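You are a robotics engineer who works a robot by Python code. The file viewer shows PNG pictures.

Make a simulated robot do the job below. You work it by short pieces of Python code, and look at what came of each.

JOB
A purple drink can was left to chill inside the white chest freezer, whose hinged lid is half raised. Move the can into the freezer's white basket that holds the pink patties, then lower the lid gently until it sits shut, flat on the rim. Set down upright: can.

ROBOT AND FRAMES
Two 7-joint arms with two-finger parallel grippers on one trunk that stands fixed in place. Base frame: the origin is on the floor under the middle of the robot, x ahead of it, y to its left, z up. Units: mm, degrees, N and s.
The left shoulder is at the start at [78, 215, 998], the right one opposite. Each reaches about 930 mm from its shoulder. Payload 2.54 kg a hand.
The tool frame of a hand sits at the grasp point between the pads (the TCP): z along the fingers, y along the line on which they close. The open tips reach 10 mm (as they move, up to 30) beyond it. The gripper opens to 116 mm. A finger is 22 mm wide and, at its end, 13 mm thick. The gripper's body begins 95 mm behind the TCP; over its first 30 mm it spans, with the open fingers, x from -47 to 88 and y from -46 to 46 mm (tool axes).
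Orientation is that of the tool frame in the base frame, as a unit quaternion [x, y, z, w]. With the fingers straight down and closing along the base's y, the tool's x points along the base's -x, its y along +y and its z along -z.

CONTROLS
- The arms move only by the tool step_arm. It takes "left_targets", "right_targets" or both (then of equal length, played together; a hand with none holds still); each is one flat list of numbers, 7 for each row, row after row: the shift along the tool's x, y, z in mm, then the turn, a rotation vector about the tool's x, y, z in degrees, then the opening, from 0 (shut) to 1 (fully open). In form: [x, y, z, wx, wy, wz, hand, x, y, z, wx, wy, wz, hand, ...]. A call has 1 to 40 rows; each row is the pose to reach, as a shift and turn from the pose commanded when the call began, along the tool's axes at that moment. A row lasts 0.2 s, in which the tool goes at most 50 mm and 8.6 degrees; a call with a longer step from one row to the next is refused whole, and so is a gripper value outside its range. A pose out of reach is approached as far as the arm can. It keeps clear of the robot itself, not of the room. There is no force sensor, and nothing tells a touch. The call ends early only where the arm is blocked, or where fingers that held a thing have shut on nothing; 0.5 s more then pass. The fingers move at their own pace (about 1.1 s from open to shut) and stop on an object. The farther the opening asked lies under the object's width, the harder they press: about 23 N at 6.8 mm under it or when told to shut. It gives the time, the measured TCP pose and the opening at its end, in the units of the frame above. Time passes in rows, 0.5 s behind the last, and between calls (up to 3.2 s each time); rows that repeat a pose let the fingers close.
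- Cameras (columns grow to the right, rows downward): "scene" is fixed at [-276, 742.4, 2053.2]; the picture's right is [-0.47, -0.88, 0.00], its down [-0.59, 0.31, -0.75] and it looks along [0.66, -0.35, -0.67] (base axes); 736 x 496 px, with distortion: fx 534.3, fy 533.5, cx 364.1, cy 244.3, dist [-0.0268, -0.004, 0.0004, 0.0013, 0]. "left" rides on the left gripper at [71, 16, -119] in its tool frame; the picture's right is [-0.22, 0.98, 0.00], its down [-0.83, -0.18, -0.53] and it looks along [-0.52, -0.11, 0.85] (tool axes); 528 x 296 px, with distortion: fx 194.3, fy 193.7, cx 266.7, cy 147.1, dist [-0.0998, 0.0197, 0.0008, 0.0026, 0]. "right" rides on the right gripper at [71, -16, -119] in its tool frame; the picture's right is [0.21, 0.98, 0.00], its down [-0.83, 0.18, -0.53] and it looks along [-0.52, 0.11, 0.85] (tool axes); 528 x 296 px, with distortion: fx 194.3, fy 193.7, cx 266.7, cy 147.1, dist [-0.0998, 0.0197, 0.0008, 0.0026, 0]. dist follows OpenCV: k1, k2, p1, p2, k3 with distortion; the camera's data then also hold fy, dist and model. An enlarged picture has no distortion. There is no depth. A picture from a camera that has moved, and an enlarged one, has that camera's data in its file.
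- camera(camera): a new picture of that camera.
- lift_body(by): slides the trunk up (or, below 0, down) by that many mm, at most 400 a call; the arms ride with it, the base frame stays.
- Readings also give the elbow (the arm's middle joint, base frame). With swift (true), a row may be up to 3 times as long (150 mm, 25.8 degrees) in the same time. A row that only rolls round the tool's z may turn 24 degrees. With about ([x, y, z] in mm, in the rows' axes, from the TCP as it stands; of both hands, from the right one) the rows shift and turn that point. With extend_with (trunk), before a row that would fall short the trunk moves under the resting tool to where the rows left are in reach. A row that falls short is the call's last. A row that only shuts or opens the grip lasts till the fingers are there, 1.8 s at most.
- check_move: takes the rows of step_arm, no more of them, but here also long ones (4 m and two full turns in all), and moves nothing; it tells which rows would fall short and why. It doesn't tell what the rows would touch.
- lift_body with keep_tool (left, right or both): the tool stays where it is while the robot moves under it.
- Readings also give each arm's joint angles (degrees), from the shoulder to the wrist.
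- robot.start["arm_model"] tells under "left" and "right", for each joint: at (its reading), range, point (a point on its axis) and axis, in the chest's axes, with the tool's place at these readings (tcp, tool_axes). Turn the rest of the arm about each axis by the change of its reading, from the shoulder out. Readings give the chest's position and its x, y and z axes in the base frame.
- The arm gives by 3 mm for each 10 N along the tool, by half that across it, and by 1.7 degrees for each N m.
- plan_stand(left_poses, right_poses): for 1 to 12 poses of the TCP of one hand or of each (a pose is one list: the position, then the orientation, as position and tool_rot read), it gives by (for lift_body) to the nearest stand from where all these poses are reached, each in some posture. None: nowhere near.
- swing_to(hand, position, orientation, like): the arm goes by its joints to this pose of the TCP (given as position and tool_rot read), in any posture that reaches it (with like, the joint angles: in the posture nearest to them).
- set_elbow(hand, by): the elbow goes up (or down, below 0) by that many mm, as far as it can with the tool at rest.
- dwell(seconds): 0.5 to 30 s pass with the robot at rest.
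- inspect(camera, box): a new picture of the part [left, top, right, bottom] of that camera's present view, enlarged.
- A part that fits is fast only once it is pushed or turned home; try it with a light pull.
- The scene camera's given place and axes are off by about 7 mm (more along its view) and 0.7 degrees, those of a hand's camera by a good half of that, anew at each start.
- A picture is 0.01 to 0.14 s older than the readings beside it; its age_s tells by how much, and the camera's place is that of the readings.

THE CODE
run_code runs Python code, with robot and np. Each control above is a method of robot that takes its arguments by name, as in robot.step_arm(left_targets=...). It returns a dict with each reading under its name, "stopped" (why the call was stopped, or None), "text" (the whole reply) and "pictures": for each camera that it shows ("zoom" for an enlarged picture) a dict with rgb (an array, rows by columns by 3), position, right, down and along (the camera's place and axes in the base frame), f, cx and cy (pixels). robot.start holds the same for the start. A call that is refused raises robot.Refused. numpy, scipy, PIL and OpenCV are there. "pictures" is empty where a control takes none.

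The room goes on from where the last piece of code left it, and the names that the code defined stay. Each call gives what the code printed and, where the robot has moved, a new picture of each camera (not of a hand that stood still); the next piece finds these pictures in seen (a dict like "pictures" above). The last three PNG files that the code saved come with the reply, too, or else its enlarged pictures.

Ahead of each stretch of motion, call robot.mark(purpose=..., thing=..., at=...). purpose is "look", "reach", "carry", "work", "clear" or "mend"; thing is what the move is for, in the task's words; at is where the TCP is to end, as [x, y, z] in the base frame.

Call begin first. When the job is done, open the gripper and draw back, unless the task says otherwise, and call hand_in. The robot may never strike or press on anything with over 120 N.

Request:
begin()

```text
The code runs in /workdir/runs/start0.
time: 0.0
left_position: [467.1, 214.6, 1143.8]
left_tool_rot: [-0.002, 1.0, -0.001, -0.001]
left_finger_gap: 116.2
left_joint angles: [144.3, 39.6, -105.2, 82.5, -50.4, 115.2, -133.6]
left_elbow: [246.4, 423.2, 1224.6]
right_position: [356.8, -215.2, 1124.4]
right_tool_rot: [0.0, 1.0, 0.001, 0.0]
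right_finger_gap: 115.9
right_joint angles: [-6.2, 137.4, 48.1, 104.0, -33.1, 103.8, -134.3]
right_elbow: [117.9, -440.0, 1263.8]
trunk travel left (down, up): [-234.0, 55.0]
chest position: [47.1, -1.4, 996.3]
chest axes: [[1.0, 0.0, 0.0], [0.0, 1.0, 0.0], [0.0, 0.0, 1.0]]
at 0 s; pictures: scene, right, left
```

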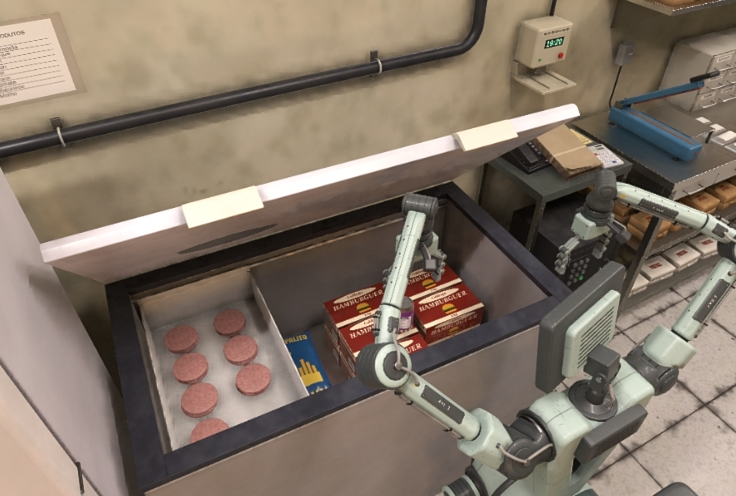

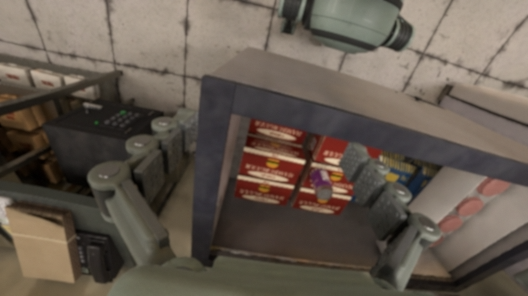

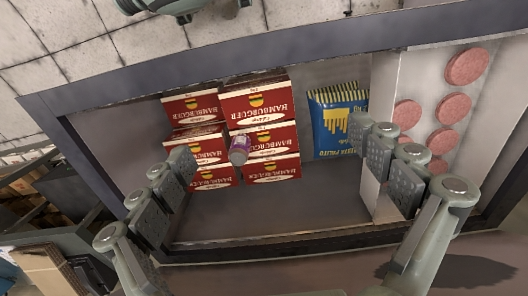

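```python
import cv2, json
from PIL import Image
print(robot.start.keys())
print(robot.start['arm_model'])
for k,v in robot.start['pictures'].items():
    print(k,{a:b for a,b in v.items() if a!='rgb'})
a=robot.inspect(camera='scene',box=[300,230,500,390])
b=robot.inspect(camera='left',box=[180,90,320,200])
c=robot.inspect(camera='right',box=[270,130,380,230])
for x in (a,b,c): print({a:b for a,b in x['pictures']['zoom'].items() if a!='rgb'}, x['pictures']['zoom']['rgb'].shape)
```

```text
dict_keys(['stopped', 'text', 'time', 'left_position', 'left_tool_rot', 'left_finger_gap', 'left_joint angles', 'left_elbow', 'right_position', 'right_tool_rot', 'right_finger_gap', 'right_joint angles', 'right_elbow', 'trunk travel left (down, up)', 'chest position', 'chest axes', 'pictures', 'arm_model'])
{'left': {'at': [144.27, 39.59, -105.16, 82.5, -50.45, 115.16, -133.59], 'range': [[-66.0, 170.0], [-23.0, 147.0], [-147.0, 147.0], [2.0, 144.0], [-164.0, 164.0], [-115.0, 115.0], [-172.0, 172.0]], 'point': [[30.0, 150.6, 0.0], [30.0, 215.0, 0.0], [77.3, 281.9, 65.7], [199.0, 423.2, 225.9], [274.4, 366.6, 283.6], [419.0, 215.4, 382.0], [419.0, 215.3, 327.0]], 'axis': [[0.0, -1.0, 0.0], [-0.8117, 0.0, 0.584], [-0.4501, -0.6373, -0.6255], [0.6862, 0.2015, -0.699], [-0.6254, 0.6542, -0.4253], [0.7234, 0.6904, -0.0018], [0.0012, 0.0014, 1.0]], 'slides': [False, False, False, False, False, False, False], 'tcp': [418.7, 215.0, 147.0], 'tool_axes': [[-1.0, -0.0013, 0.0012], [-0.0013, 1.0, -0.0014], [-0.0012, -0.0014, -1.0]]}, 'right': {'at': [-6.19, 137.38, 48.07, 104.0, -33.08, 103.8, -134.26], 'range': [[-66.0, 170.0], [-23.0, 147.0], [-147.0, 147.0], [2.0, 144.0], [-164.0, 164.0], [-115.0, 115.0], [-172.0, 172.0]], 'point': [[30.0, -150.6, 0.0], [30.0, -215.0, 0.0], [38.3, -286.1, 76.8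], [72.2, -441.0, 264.6], [151.0, -375.9, 306.9], [307.7, -215.2, 362.2], [307.8, -215.2, 307.2]], 'axis': [[0.0, -1.0, 0.0], [-0.9942, 0.0, 0.1079], [0.0794, -0.6771, 0.7316], [-0.6908, 0.4917, 0.53], [0.6781, 0.695, 0.239], [-0.7158, 0.6983, 0.0], [0.0004, 0.0004, -1.0]], 'slides': [False, False, False, False, False, False, False], 'tcp': [307.8, -215.1, 127.2], 'tool_axes': [[-1.0, 0.0005, -0.0004], [0.0005, 1.0, 0.0004], [0.0004, 0.0004, -1.0]]}}
scene {'position': array([-276. ,  742.4, 2053.2]), 'right': array([-0.4714, -0.8819,  0.    ]), 'down': array([-0.5881,  0.3143, -0.7452]), 'along': array([ 0.6572, -0.3513, -0.6668]), 'f': 534.3, 'cx': 364.1, 'cy': 244.3, 'fy': 533.5, 'dist': array([-0.0268, -0.004 ,  0.0004,  0.0013,  0.    ]), 'model': 'radial', 'age_s': 0.137}
right {'position': array([ 285.3, -230.2, 1244.6]), 'right': array([-2.138e-01,  9.769e-01,  7.000e-04]), 'down': array([0.8253, 0.1803, 0.5351]), 'along': array([ 0.5225,  0.1149, -0.8448]), 'f': 194.3, 'cx': 266.7, 'cy': 147.1, 'fy': 193.7, 'dist': array([-0.0998,  0.0197,  0.0008,  0.0026,  0.    ]), 'model': 'radial', 'age_s': 0.12}
left {'position': array([ 397.3,  231.5, 1263.1]), 'right': array([ 0.2133,  0.977 , -0.0011]), 'down': array([ 0.8271, -0.1799,  0.5325]), 'along': array([ 0.52  , -0.1146, -0.8464]), 'f': 194.3, 'cx': 266.7, 'cy': 147.1, 'fy': 193.7, 'dist': array([-0.0998,  0.0197,  0.0008,  0.0026,  0.    ]), 'model': 'radial', 'age_s': 0.107}
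{'position': array([-276. ,  742.4, 2053.2]), 'right': array([-0.4714, -0.8819,  0.    ]), 'down': array([-0.5881,  0.3143, -0.7452]), 'along': array([ 0.6572, -0.3513, -0.6668]), 'f': 1660.1, 'cx': 256.1, 'cy': 44.5, 'age_s': 0.137} (499, 736, 3)
{'position': array([ 397.3,  231.5, 1263.1]), 'right': array([ 0.2133,  0.977 , -0.0011]), 'down': array([ 0.8271, -0.1799,  0.5325]), 'along': array([ 0.52  , -0.1146, -0.8464]), 'f': 505.8, 'cx': 310.3, 'cy': 153.9, 'age_s': 0.107} (296, 528, 3)
{'position': array([ 285.3, -230.2, 1244.6]), 'right': array([-2.138e-01,  9.769e-01,  7.000e-04]), 'down': array([0.8253, 0.1803, 0.5351]), 'along': array([ 0.5225,  0.1149, -0.8448]), 'f': 548.6, 'cx': 91.8, 'cy': 50.0, 'age_s': 0.12} (296, 528, 3)
at 0 s; pictures: 002_zoom.png, 003_zoom.png, 004_zoom.png
```

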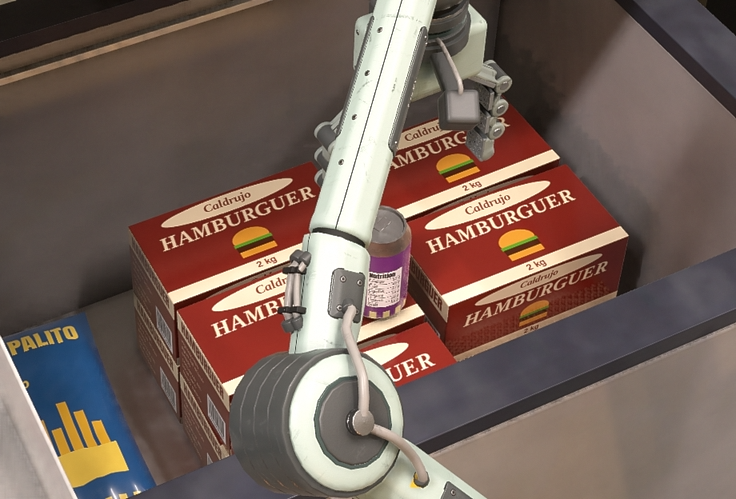

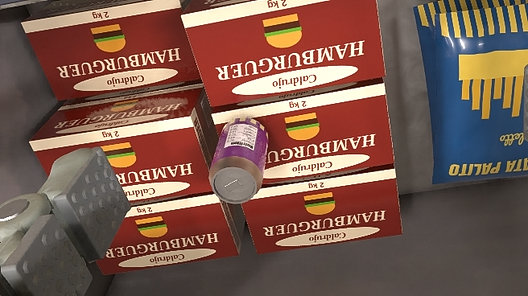

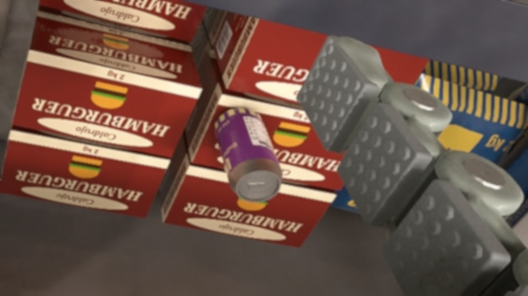

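```python
from scipy.spatial.transform import Rotation as Rot
np.set_printoptions(precision=1,suppress=True)
def ray(p,u,v):
    if 'dist' in p and p['dist'] is not None:
        K=np.array([[p['f'],0,p['cx']],[0,p.get('fy',p['f']),p['cy']],[0,0,1.]])
        n=cv2.undistortPointsIter(np.array([[[u,v]]],float),K,np.array(p['dist'],float),None,None,(3,100,1e-9))[0,0]
    else: n=[(u-p['cx'])/p['f'],(v-p['cy'])/p['f']]
    d=n[0]*np.array(p['right'])+n[1]*np.array(p['down'])+np.array(p['along'])
    return np.array(p['position'],float),d/np.linalg.norm(d)
def proj(p,X):
    X=np.atleast_2d(np.array(X,float))-p['position']
    c=np.stack([X@p['right'],X@p['down'],X@p['along']],1)
    K=np.array([[p['f'],0,p['cx']],[0,p.get('fy',p['f']),p['cy']],[0,0,1.]])
    d=np.array(p['dist'],float) if 'dist' in p else np.zeros(5)
    return cv2.projectPoints(c,np.zeros(3),np.zeros(3),K,d)[0][:,0]
def tri(*rs):
    A=np.zeros((3,3));b=np.zeros(3)
    for o,d in rs:
        M=np.eye(3)-np.outer(d,d);A+=M;b+=M@o
    X=np.linalg.solve(A,b)
    return X,[round(float(np.linalg.norm(np.cross(X-o,d))),1) for o,d in rs]
def onz(r,z):
    o,d=r;return o+d*(z-o[2])/d[2]
def onax(r,i,z):
    o,d=r;return o+d*(z-o[i])/d[i]
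Z=lambda r:r['pictures']['zoom']
A,B,C=Z(a),Z(b),Z(c)
print('can top',tri(ray(A,385,225),ray(B,234.5,184.5),ray(C,257.5,185)))
print(tri(ray(B,234.5,184.5),ray(C,257.5,185)))
P0=robot.start['pictures']
def save(p,name,s=2):
    im=p['rgb'] if isinstance(p,dict) else p
    Image.fromarray(im).resize((im.shape[1]*s,im.shape[0]*s),Image.LANCZOS).save(name)
save(P0['scene'],'s.png');save(P0['left'],'l.png',3);save(P0['right'],'r.png',3)
```

```text
can top (array([711.3,  69.5, 767. ]), [24.1, 11.7, 12.4])
(array([719.8,  68.6, 775.7]), [0.2, 0.2])
at 0 s; pictures: s.png, l.png, r.png
```

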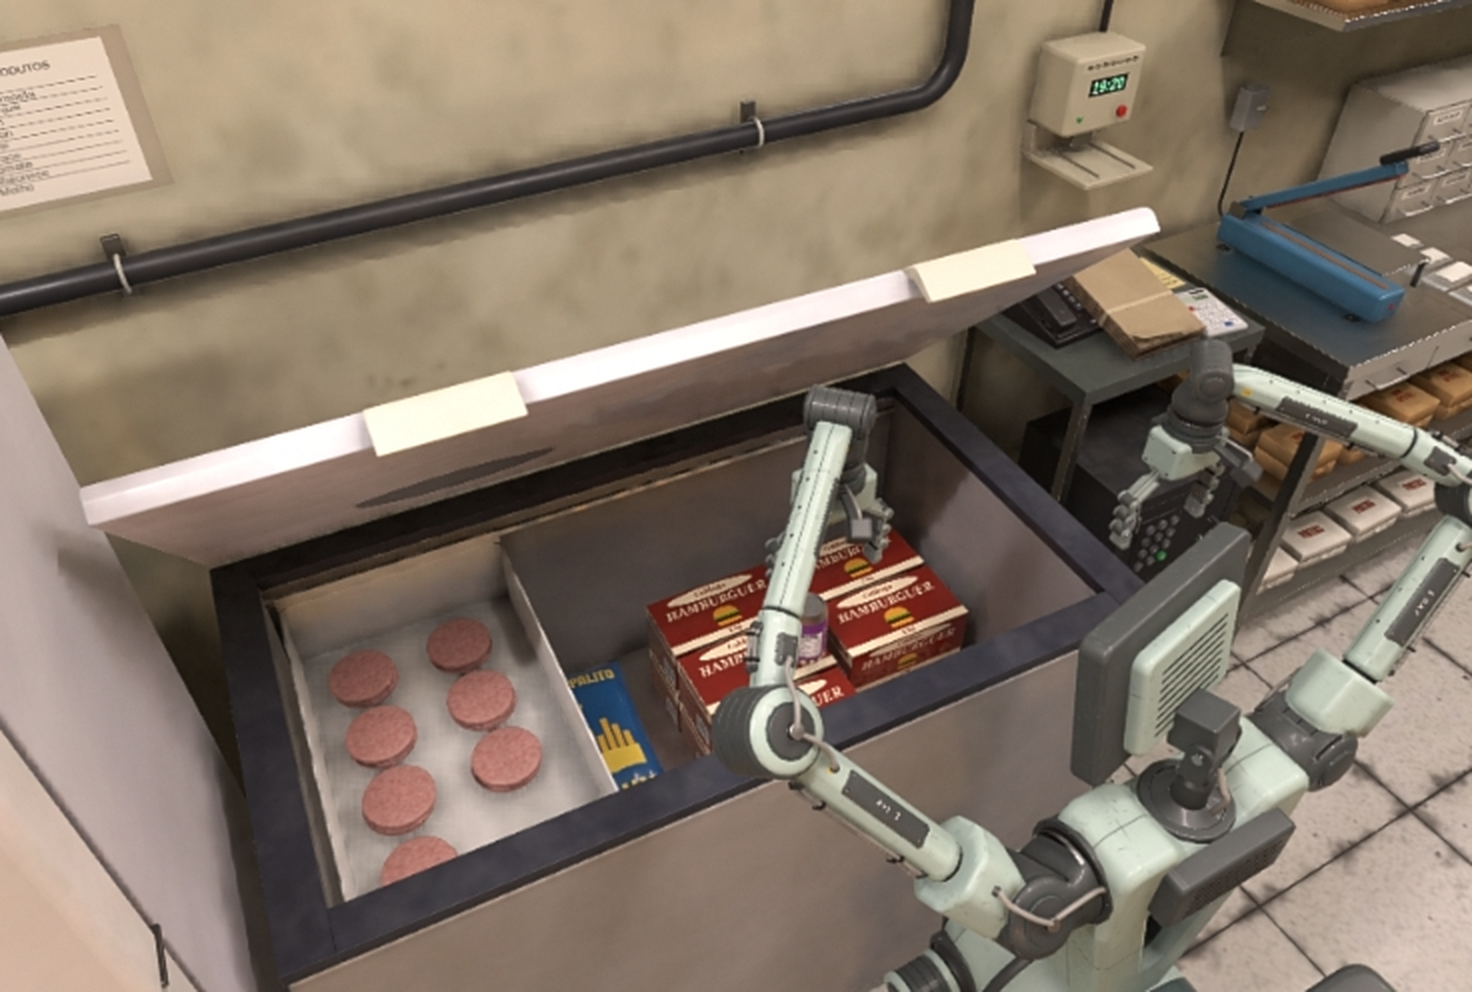

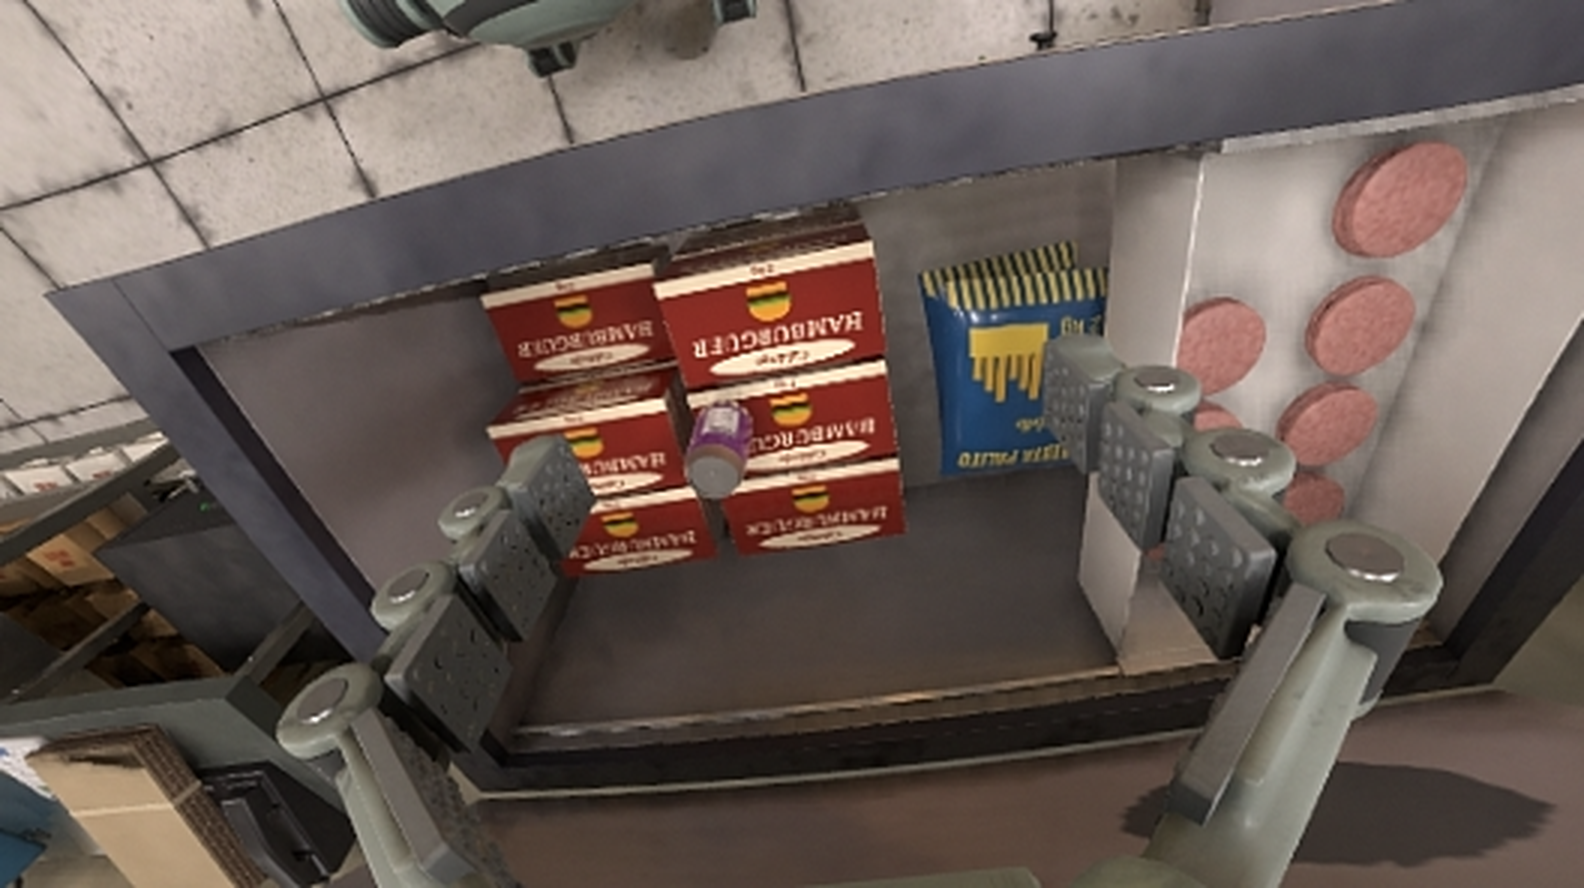

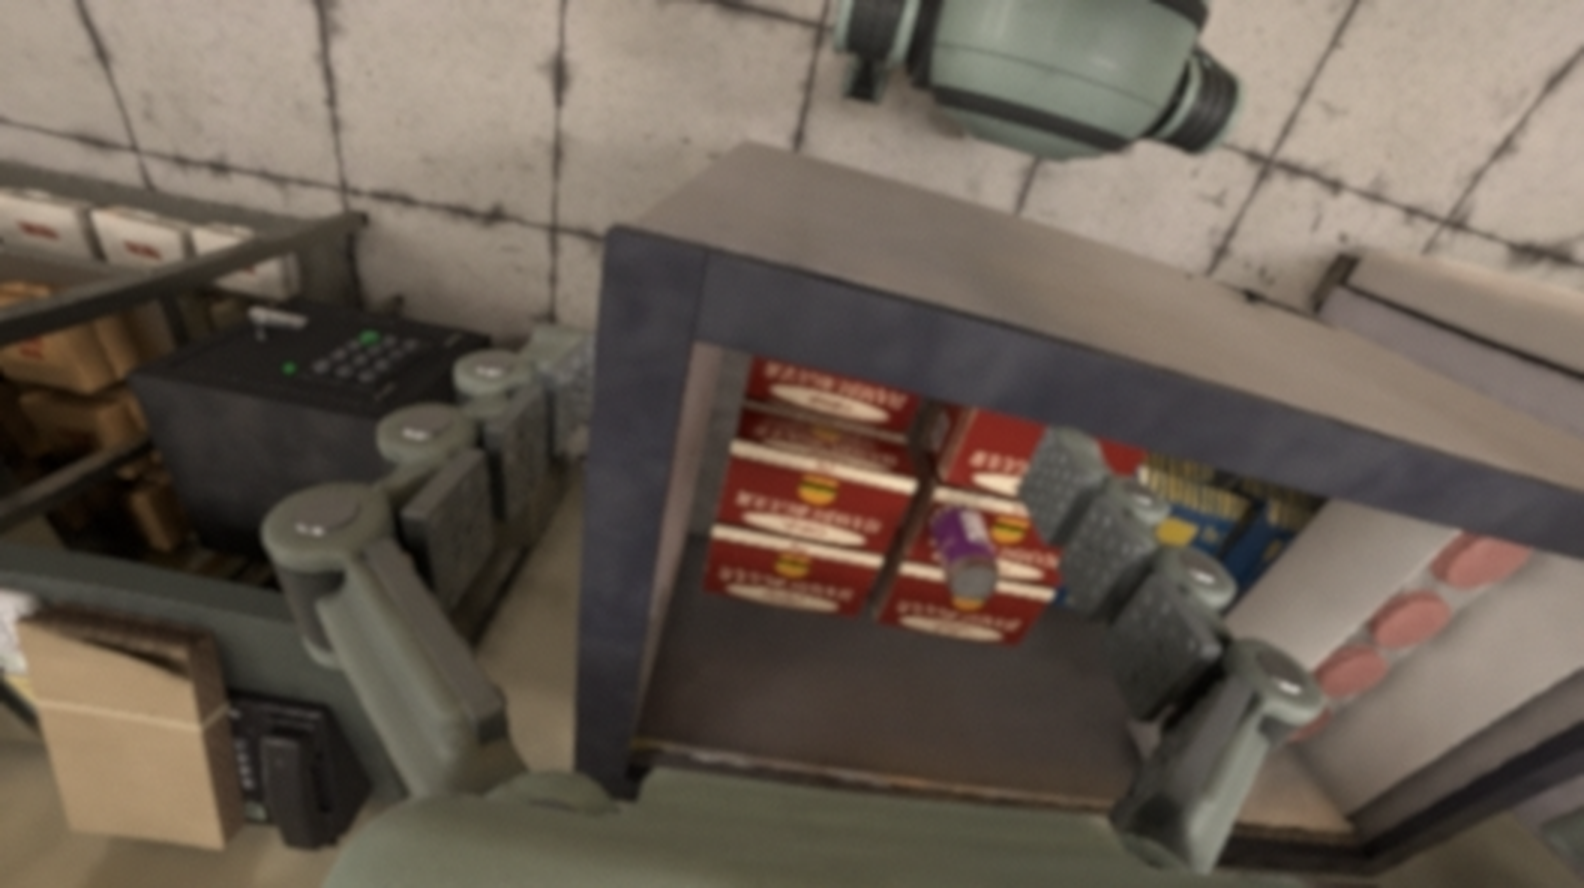

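```python
S1=Z(robot.inspect(camera='scene',box=[90,250,330,496]))
S2=Z(robot.inspect(camera='scene',box=[20,165,280,310]))
S3=Z(robot.inspect(camera='scene',box=[400,90,600,230]))
```

```text
at 0 s; pictures: 005_zoom.png, 006_zoom.png, 007_zoom.png
```

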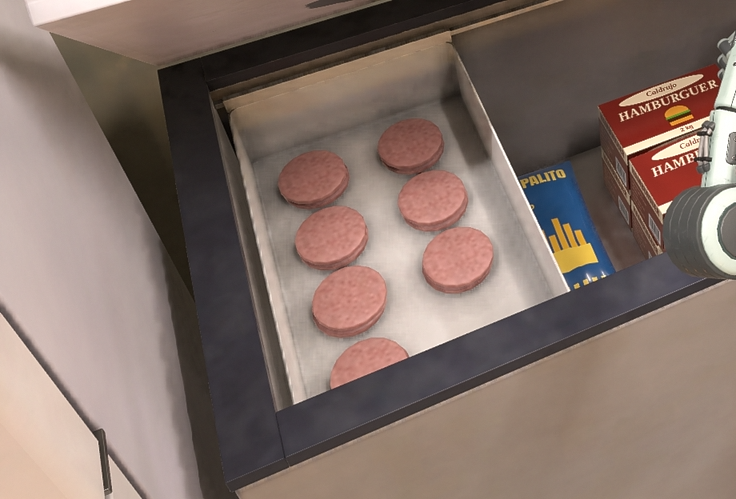

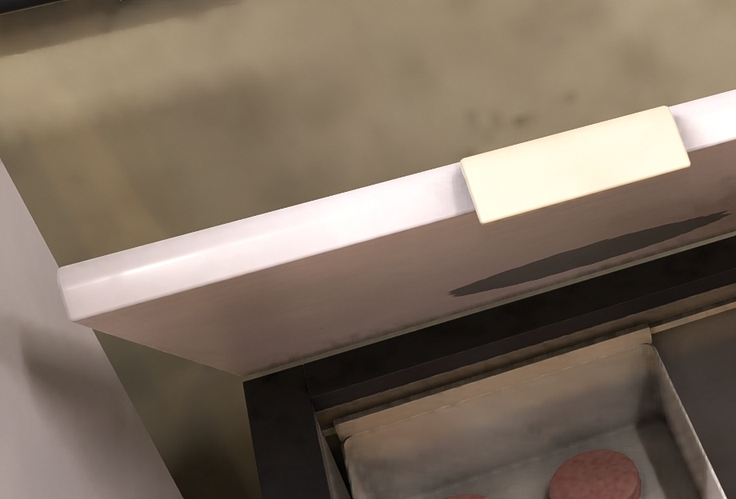

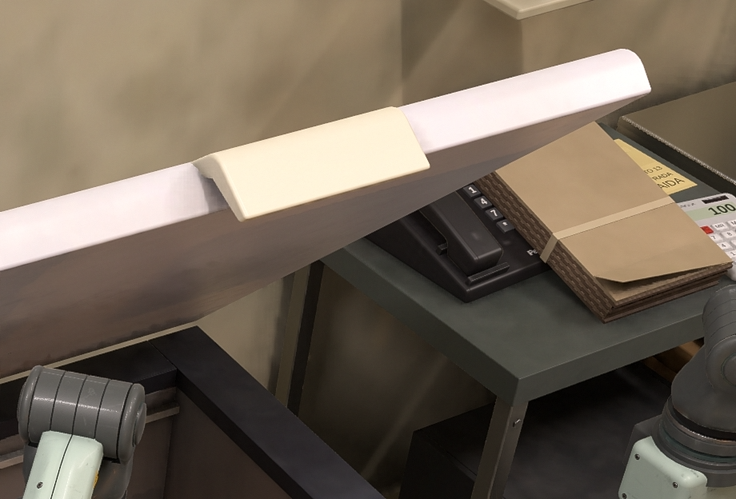

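```python
L1=Z(robot.inspect(camera='left',box=[360,20,528,180]))
L2=Z(robot.inspect(camera='left',box=[340,150,528,280]))
L3=Z(robot.inspect(camera='left',box=[100,200,260,296]))
save(L1,'a.png');save(L2,'b.png');save(L3,'c.png')
```

```text
at 0 s; pictures: a.png, b.png, c.png
```

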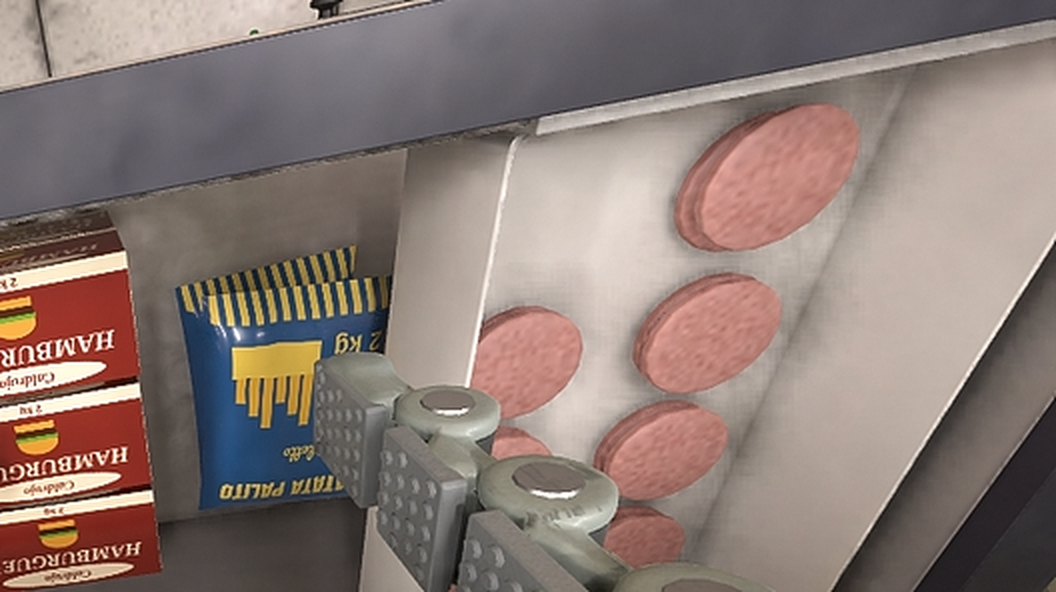

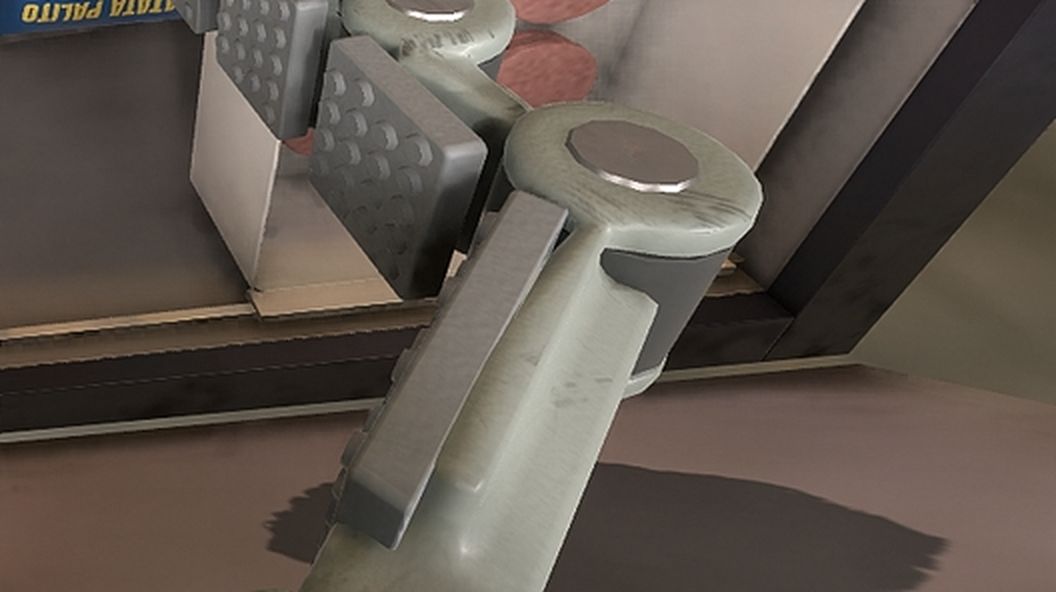

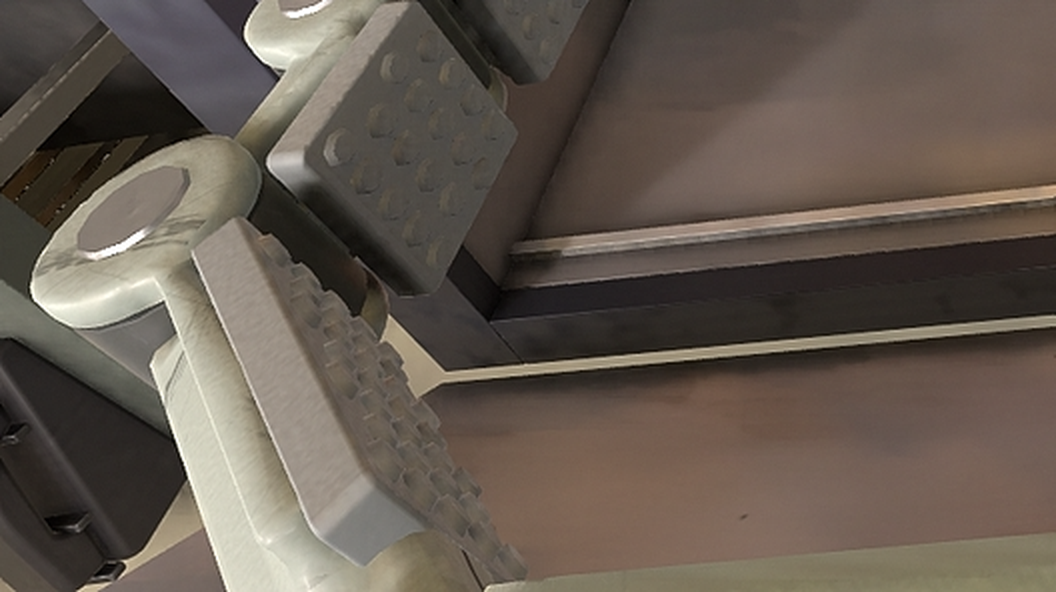

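```python
from scipy.optimize import least_squares
PS,PL,PR=P0['scene'],P0['left'],P0['right']
def h(u,v,s): return ((u+.5)/s-.5,(v+.5)/s-.5)
obs={
'cantop':[('s',A,384,225),('l',B,234.5,184.5),('r',C,257.5,185)],
'b1':[('s',A,521,243),('l',B,121,160),('r',C,110,96)],
'b2':[('s',A,456,167),('l',B,158,227),('r',C,85,166)],
'b3':[('s',A,253,241),('l',B,319,203)],
'c1':[('s',A,129,226),('l',B,402,234),('r',C,302,247)],
'c2':[('s',A,628,235),('l',B,29,141),('r',C,27,50)],
'c3':[('s',A,560,158),('r',C,10,129)],
'rBRo':[('s',S3,197,326),('l',L3,*h(444,371,2))],
'rBRi':[('s',S3,177,368),('l',L3,*h(490,322,2))],
'rBLo':[('s',S2,243,381),('l',L2,*h(850,352,2))],
'rBLi':[('s',S2,311,398),('l',L2,*h(795,316,2))],
'baBR':[('s',S2,650,344),('l',L2,*h(250,289,2))],
'p2':[('s',S1,349,298),('l',L1,*h(713,334,2))],
'p3':[('s',S1,331,235),('l',L1,*h(667,450,2))],
'rFRo':[('l',PL,*h(47,295,3)),('r',PR,*h(610,229,3))],
'rFRi':[('l',PL,*h(171,351,3)),('r',PR,*h(694,340,3)),('s',PS,*h(1105,592,2))],
}
def corr(p,k,x):
    i='slr'.index(k); e=x[6*i:6*i+6]
    M=np.stack([p['right'],p['down'],p['along']],1)
    M2=M@Rot.from_rotvec(np.radians(e[3:])).as_matrix()
    q=dict(p); q['position']=p['position']+M@e[:3]; q['right'],q['down'],q['along']=M2.T
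    return q
def BA(obs,extra=None):
    names=list(obs)
    X0=np.array([tri(*[ray(p,u,v) for k,p,u,v in obs[n]])[0] for n in names])
    sig=np.array([5,5,8,.5,.5,.5]+[2.5,2.5,4,.3,.3,.3]*2)
    def res(x):
        r=list(x[:18]/sig); X=dict(zip(names,x[18:].reshape(-1,3)))
        for n in names:
            for k,p,u,v in obs[n]:
                r+=list((proj(corr(p,k,x),X[n])[0]-[u,v])/(0.6 if 'dist' in p else 1.2))
        zs=[X[n][2] for n in names if n[0]=='r']
        r+=list((np.array(zs)-np.mean(zs))/1.)
        if extra: r+=extra(X)
        return np.array(r)
    s=least_squares(res,np.r_[np.zeros(18),X0.ravel()])
    return s.x[:18],dict(zip(names,s.x[18:].reshape(-1,3))),s
E,X,s=BA(obs)
print(E.reshape(3,6).round(2).tolist(),s.cost)
for n in X: print(n,X[n],tri(*[ray(corr(p,k,E),u,v) for k,p,u,v in obs[n]])[1])
```

```text
[[-0.34, -3.59, 2.48, 0.92, -0.26, 0.14], [0.59, -0.64, -1.62, 0.12, 0.09, -0.01], [-0.46, -0.45, 1.39, 0.15, -0.3, -0.11]] 21.15487558341087
cantop [722.5  67.2 768.2] [1.0, 0.9, 0.8]
b1 [ 716.8 -115.7  652.7] [3.1, 4.4, 1.7]
b2 [ 856.7 -119.7  644.8] [3.3, 3.4, 0.5]
b3 [872.3 143.2 636.9] [0.9, 0.9]
c1 [948.7 263.1 651.7] [1.1, 1.6, 0.7]
c2 [ 669.7 -234.4  647.4] [0.9, 1.6, 1.2]
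c3 [ 807.5 -238.5  647.6] [0.7, 0.7]
rBRo [1077.5 -355.9  895. ] [1.8, 1.8]
rBRi [1023.1 -291.2  894.8] [1.0, 1.0]
rBLo [1124.9  910.7  895.1] [0.3, 0.3]
rBLi [1063.6  848.7  894.8] [0.7, 0.7]
baBR [1039.1  481.8  830.1] [0.9, 0.9]
p2 [706.  758.9 734. ] [1.1, 1.1]
p3 [825.3 754.4 734.1] [1.7, 1.7]
rFRo [ 379.5 -327.2  895.3] [0.3, 0.3]
rFRi [ 439.6 -268.6  894.4] [0.6, 0.4, 0.9]
at 0 s; pictures: none, as the robot has not moved
```

```python
yaw=np.radians(-2.2); U=np.array([np.cos(yaw),np.sin(yaw),0]);W=np.array([-np.sin(yaw),np.cos(yaw),0]);UP=np.array([0,0,1.])
RF=np.stack([U,W,UP],1)
F=lambda P:np.array(P)@RF
G=lambda P:RF@np.array(P,float)
for n in X: print(n,F(X[n]))
def onpl(r,n,c):
    o,d=r;return o+d*(c-o@n)/(d@n)
cs=lambda p:corr(p,'s',E); cl=lambda p:corr(p,'l',E); cr=lambda p:corr(p,'r',E)
wl=F(X['rBLo'])[1];wr=F(X['rBRo'])[1]
for nm,p,u,v,w in [('LL',S2,72,320,wl),('LU',S2,58,268,wl),('Lb',S2,243,376,wl),('RL',S3,651,90,wr),('RU',S3,628,49,wr),('RU2',S3,641,60,wr),('Rb',S3,197,320,wr)]:
    print(nm,F(onpl(ray(cs(p),u,v),W,w)))
print('FLo',F(onz(ray(cs(S1),225,482),895)),'FLi',F(onz(ray(cs(S1),276,411),895)))
for u,v in [(313,176),(331,235),(349,298),(370,367),(411,143),(433,197),(458,257)]: print('patty',onz(ray(cs(S1),u,v),734),F(onz(ray(cs(S1),u,v),734)))
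print(F(onz(ray(cs(S1),423,262),734)),F(onz(ray(cs(S1),493,250),734)))
print('basket front right top',F(onz(ray(cl(L1),*h(517,140,2)),830)), 'back left',F(onz(ray(cs(S1),230,112),830)))
print('floor back right',F(onpl(ray(cs(S1),460,95),W,F(X['baBR'])[1])),F(onpl(ray(cl(L2),*h(191,178,2)),W,F(X['baBR'])[1])))
H1=Z(robot.inspect(camera='scene',box=[160,170,284,250]))
H2=Z(robot.inspect(camera='scene',box=[430,100,554,180]))
H3=Z(robot.inspect(camera='scene',box=[520,150,680,300]))
```

```text
cantop [719.4  94.9 768.2]
b1 [720.8 -88.1 652.7]
b2 [860.6 -86.7 644.8]
b3 [866.1 176.6 636.9]
c1 [937.9 299.3 651.7]
c2 [ 678.2 -208.5  647.4]
c3 [ 816.1 -207.3  647.6]
rBRo [1090.4 -314.2  895. ]
rBRi [1033.6 -251.7  894.8]
rBLo [1089.1  953.2  895.1]
rBLi [1030.2  888.9  894.8]
baBR [1019.8  521.3  830.1]
p2 [676.4 785.4 734. ]
p3 [795.7 785.6 734.1]
rFRo [ 391.8 -312.4  895.3]
rFRi [ 449.5 -251.5  894.4]
LL [ 603.9  953.2 1391.7]
LU [ 634.7  953.2 1413.2]
Lb [1103.9  953.2  890.1]
RL [ 587.8 -314.2 1406.5]
RU [ 618.3 -314.2 1425.2]
RU2 [ 604.  -314.2 1422.8]
Rb [1093.9 -314.2  900.8]
FLo [388.2 951.1 895. ] FLi [446.8 886.9 895. ]
patty [952.5 751.4 734. ] [923.  787.4 734. ]
patty [827.  754.5 734. ] [797.4 785.7 734. ]
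patty [707.1 759.  734. ] [677.5 785.6 734. ]
patty [588.3 762.  734. ] [558.7 784.  734. ]
patty [945.5 594.6 734. ] [922.  630.5 734. ]
patty [823.1 597.5 734. ] [799.6 628.7 734. ]
patty [699.8 599.8 734. ] [676.3 626.2 734. ]
[690.3 674.7 734. ] [665.4 576.1 734. ]
basket front right top [469.2 523.7 830. ] back left [1018.6  873.8  830. ]
floor back right [1029.4  521.3  694. ] [1015.5  521.3  706.2]
at 0 s; pictures: 011_zoom.png, 012_zoom.png, 013_zoom.png
```

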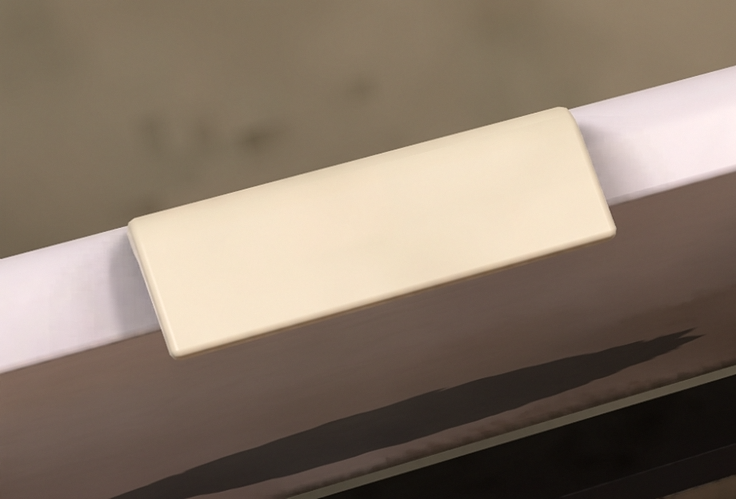

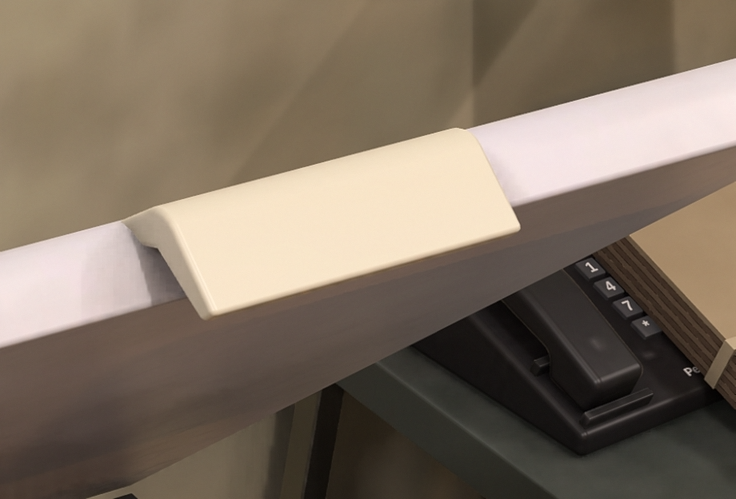

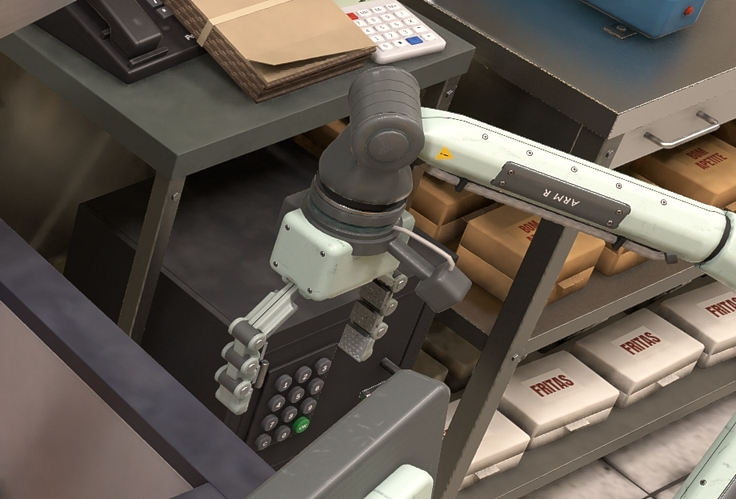

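```python
AM=robot.start['arm_model']
ST=dict(robot.start)
def upd(r):
    for k,v in r.items():
        if k not in('pictures','text'): ST[k]=v
    return r
def pose(hand): return np.array(ST[hand+'_position'],float),Rot.from_quat(ST[hand+'_tool_rot'])
CMD={hh:pose(hh) for hh in('left','right')}
def rows(hand,path):
    p0,R0=CMD[hand];out=[]
    for p,R,g in path:
        out+=list(R0.inv().apply(np.array(p)-p0))+list(np.degrees((R0.inv()*R).as_rotvec()))+[g]
    return [float(x) for x in out]
def go(left=None,right=None,**kw):
    a={}
    if left: a['left_targets']=rows('left',left)
    if right: a['right_targets']=rows('right',right)
    r=upd(robot.step_arm(**a,**kw))
    for hh,pth in(('left',left),('right',right)):
        if pth:
            CMD[hh]=(np.array(pth[-1][0],float),pth[-1][1]) if not r['stopped'] else pose(hh)
            print(hh,'err',pose(hh)[0]-pth[-1][0],np.degrees((pose(hh)[1]*pth[-1][1].inv()).as_rotvec()))
    print(r['text']);return r
DOWN=Rot.from_quat([0,1,0,0])
def ori(yaw=0,tilt=0,roll=0): return Rot.from_euler('z',yaw,degrees=True)*Rot.from_euler('y',-tilt,degrees=True)*DOWN*Rot.from_euler('z',roll,degrees=True)
from scipy.special import comb
def bez(P,R0,R1,g0,g1,n):
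    P=np.array(P,float);m=len(P)-1;t=np.linspace(0,1,400)
    c=sum(comb(m,i)*((t**i*(1-t)**(m-i))[:,None])*P[i] for i in range(m+1))
    L=np.r_[0,np.cumsum(np.linalg.norm(np.diff(c,axis=0),axis=1))]
    rv=(R0.inv()*R1).as_rotvec();out=[]
    for k in range(1,n+1):
        x=k/n;s_=0.3*x+0.7*(3*x*x-2*x**3)
        out.append((np.array([np.interp(s_*L[-1],L,c[:,j]) for j in range(3)]),R0*Rot.from_rotvec(rv*s_),g0+(g1-g0)*s_))
    return out
def fk(hand,q,chest=None):
    m=AM[hand];chest=np.array(ST['chest position'] if chest is None else chest)
    R=np.eye(3);t=np.zeros(3);pts=[]
    for i in range(7):
        a=np.array(m['axis'][i]);p=np.array(m['point'][i])
        pts.append(R@p+t+chest)
        Ri=Rot.from_rotvec(a/np.linalg.norm(a)*np.radians(q[i]-m['at'][i])).as_matrix()
        t=t+R@(p-Ri@p);R=R@Ri
    return R@np.array(m['tcp'])+t+chest,Rot.from_matrix(R@np.array(m['tool_axes']).T),np.array(pts)
p0,R0=CMD['left']
Rg=ori(-10,6)
can=np.array([722,67,738.])
pre=can-Rg.apply([0,0,95])
path1=bez([p0,pre-Rg.apply([0,0,90]),pre],R0,Rg,1,1,13)
print(robot.check_move(left_targets=rows('left',path1+[(can,Rg,1)]))['text'])
# handle profile
for nm,p,u,v in [('L l',H1,175,357),('L r',H1,615,235),('R l',H2,208,319),('R r',H2,520,230)]:
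    print(nm,[F(onpl(ray(cs(p),u,v),U,uu)) for uu in (560,570,580)])
```

```text
every row is in reach
L l [array([ 560. ,  689.6, 1411. ]), array([ 570. ,  689.1, 1403.5]), array([ 580. ,  688.6, 1396.1])]
L r [array([ 560. ,  540.9, 1411.1]), array([ 570. ,  538.7, 1403.7]), array([ 580. ,  536.5, 1396.2])]
R l [array([ 560. ,   58.8, 1411.5]), array([ 570. ,   51.1, 1404.1]), array([ 580. ,   43.3, 1396.6])]
R r [array([ 560. ,  -91.4, 1412.9]), array([ 570. , -100.9, 1405.4]), array([ 580. , -110.5, 1398. ])]
at 0 s; pictures: scene
```

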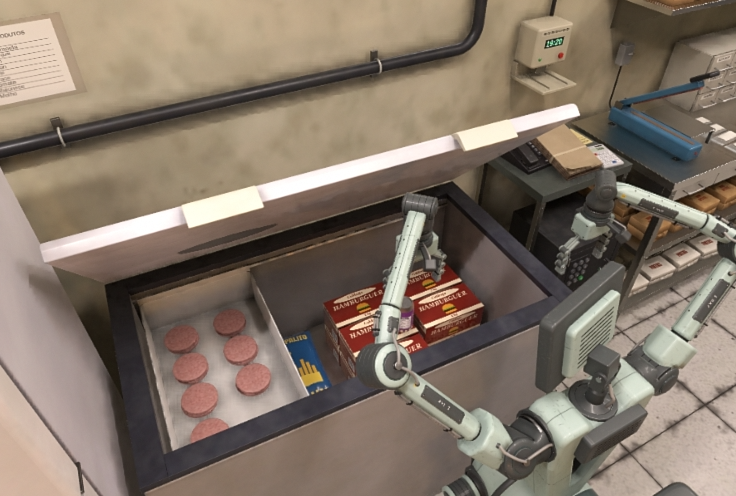

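```python
cl_=[]
for p,R,g in path1:
    w=F(p-R.apply([0,0,235])); cl_.append(round((1985-w[0]-w[2])/1.414))
print(cl_)
assert min(cl_)>90
robot.mark(purpose='reach',thing='purple drink can',at=can.tolist())
r=go(left=path1)
B2=Z(robot.inspect(camera='left',box=[180,70,350,220]));save(B2,'a.png')
```

```text
[104, 104, 105, 106, 108, 110, 114, 120, 127, 135, 146, 157, 166]
left err [ 0.2  0.3 -0.2] [-0.   0.1  0.1]
time: 3.1
left_position: [712.4, 69.0, 832.3]
left_tool_rot: [0.086, 0.995, -0.005, 0.051]
left_finger_gap: 116.2
left_joint angles: [107.4, 11.8, -114.1, 55.0, -67.0, 78.7, -151.4]
left_elbow: [411.9, 266.7, 1091.0]
right_position: [356.8, -215.3, 1124.4]
right_tool_rot: [0.0, 1.0, 0.001, 0.0]
right_finger_gap: 115.9
right_joint angles: [-6.2, 137.4, 48.1, 104.1, -33.1, 103.8, -134.2]
right_elbow: [117.9, -440.0, 1263.8]
left joints allow a turn about the tool's z of: [20.0, -330.0]
trunk travel left (down, up): [-234.0, 55.0]
chest position: [47.1, -1.5, 996.6]
chest axes: [[1.0, 0.0, 0.0001], [0.0, 1.0, 0.0001], [-0.0001, -0.0001, 1.0]]
at 3 s; pictures: scene, left, a.png
```

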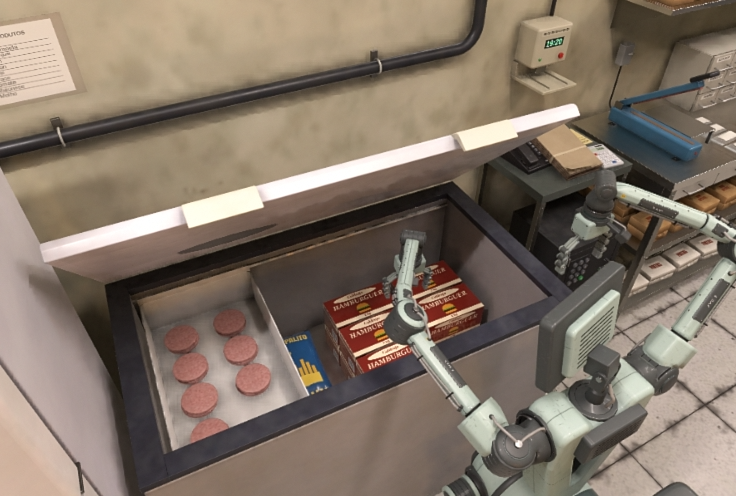

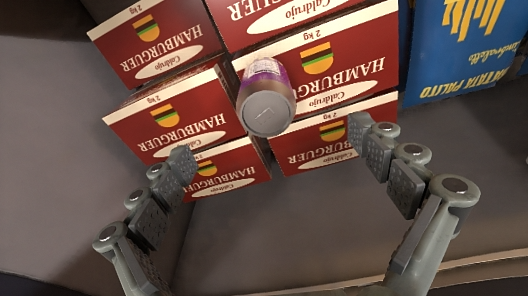

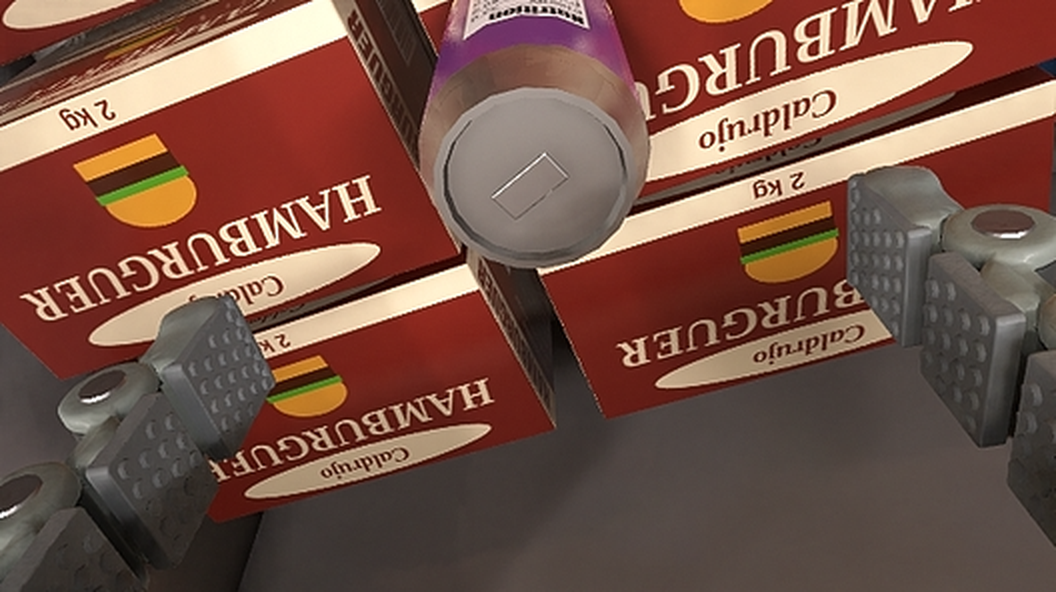

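```python
obs['cantop'].append(('l',B2,*h(535,177,2)))
obs['b1'].append(('l',B2,*h(141,181,2)))
obs['b3'].append(('l',B2,*h(788,243,2)))
E,X,s=BA(obs)
print(E.reshape(3,6).round(2).tolist(),s.cost)
for n in X: print(n,X[n],F(X[n]),tri(*[ray(corr(p,k,E),u,v) for k,p,u,v in obs[n]])[1])
B3=Z(robot.inspect(camera='left',box=[200,45,330,145]))
def circ(c,r,z): 
    t=np.linspace(0,2*np.pi,60);return np.stack([c[0]+r*np.cos(t),c[1]+r*np.sin(t),z+0*t],1)
def draw(p,curves,name,s=2):
    im=np.array(Image.fromarray(p['rgb']).resize((p['rgb'].shape[1]*s,p['rgb'].shape[0]*s),Image.LANCZOS))
    for cv_ in curves:
        q=((proj(p,cv_)+.5)*s-.5)
        cv2.polylines(im,[np.int32(np.round(np.clip(q,-1e4,1e4)*8))],False,(0,255,0),1,cv2.LINE_AA,3)
    Image.fromarray(im).save(name)
ct=X['cantop']
draw(cl(B3),[circ(ct,27,ct[2]),circ(ct,33,ct[2]-18),circ(ct,33,ct[2]-115)],'a.png')
```

```text
[[-0.18, -4.1, 4.36, 0.86, -0.27, 0.13], [0.72, -0.63, -1.29, 0.19, 0.12, -0.02], [-0.09, -0.33, 1.95, 0.19, -0.21, -0.11]] 22.34807740951271
cantop [721.8  68.  768.5] [718.6  95.7 768.5] [1.1, 0.9, 0.7, 0.2]
b1 [ 714.7 -113.9  653.6] [718.5 -86.3 653.6] [2.7, 5.1, 1.1, 1.5]
b2 [ 855.2 -118.2  645.2] [859.1 -85.3 645.2] [3.4, 3.4, 0.6]
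b3 [867.  145.8 642.2] [860.8 179.  642.2] [0.9, 1.4, 0.5]
c1 [946.8 263.9 652.5] [936.  300.  652.5] [1.2, 1.8, 0.7]
c2 [ 668.7 -232.9  647.7] [ 677.2 -207.   647.7] [0.9, 1.5, 1.2]
c3 [ 806.1 -236.8  648. ] [ 814.6 -205.7  648. ] [0.7, 0.7]
rBRo [1075.7 -353.8  894.8] [1088.5 -312.2  894.8] [1.7, 1.7]
rBRi [1021.5 -289.3  894.6] [1031.8 -249.9  894.6] [0.9, 0.9]
rBLo [1123.3  910.3  894.9] [1087.6  952.7  894.9] [0.3, 0.3]
rBLi [1062.1  848.4  894.7] [1028.8  888.5  894.7] [0.7, 0.7]
baBR [1037.7  482.   830. ] [1018.4  521.5  830. ] [0.9, 0.9]
p2 [705.  758.7 734.4] [675.4 785.2 734.4] [1.1, 1.1]
p3 [824.  754.3 734.4] [794.5 785.4 734.4] [1.7, 1.7]
rFRo [ 379.5 -326.1  895.1] [ 391.7 -311.3  895.1] [0.4, 0.4]
rFRi [ 439.4 -267.5  894.3] [ 449.4 -250.5  894.3] [0.7, 0.3, 0.9]
at 3 s; pictures: a.png
```

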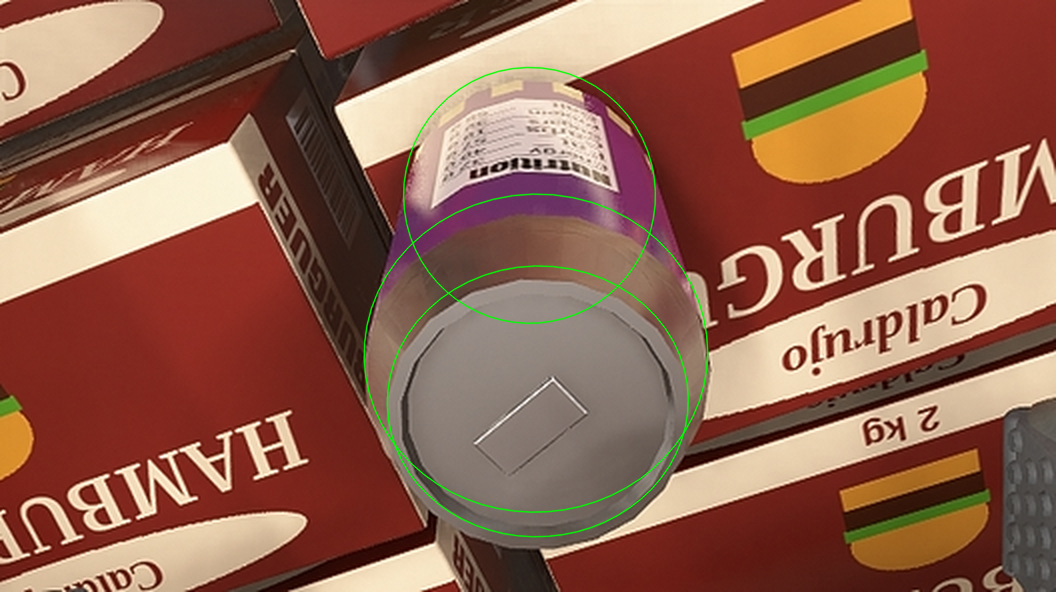

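```python
for p in (B2,B3,seen['left']): print({a:b for a,b in p.items() if a!='rgb'})
cs_=[circ(ct,27,ct[2]),circ(ct,33,ct[2]-115)]
draw(cl(B2),cs_,'a.png');draw(cl(B),cs_,'b.png');draw(cl(seen['left']),cs_,'c.png',3)
```

```text
{'position': array([634.4,  99.5, 944.9]), 'right': array([0.4, 0.9, 0. ]), 'down': array([ 0.7, -0.3,  0.6]), 'along': array([ 0.6, -0.2, -0.8]), 'f': 368.2, 'cx': 268.2, 'cy': 152.5, 'age_s': 0.117}
{'position': array([634.4,  99.5, 944.9]), 'right': array([0.4, 0.9, 0. ]), 'down': array([ 0.7, -0.3,  0.6]), 'along': array([ 0.6, -0.2, -0.8]), 'f': 548.6, 'cx': 270.0, 'cy': 302.0, 'age_s': 0.117}
{'position': array([634.4,  99.5, 944.9]), 'right': array([0.4, 0.9, 0. ]), 'down': array([ 0.7, -0.3,  0.6]), 'along': array([ 0.6, -0.2, -0.8]), 'f': 194.3, 'cx': 266.7, 'cy': 147.1, 'fy': 193.7, 'dist': array([-0.1,  0. ,  0. ,  0. ,  0. ]), 'model': 'radial', 'age_s': 0.117}
at 3 s; pictures: a.png, b.png, c.png
```

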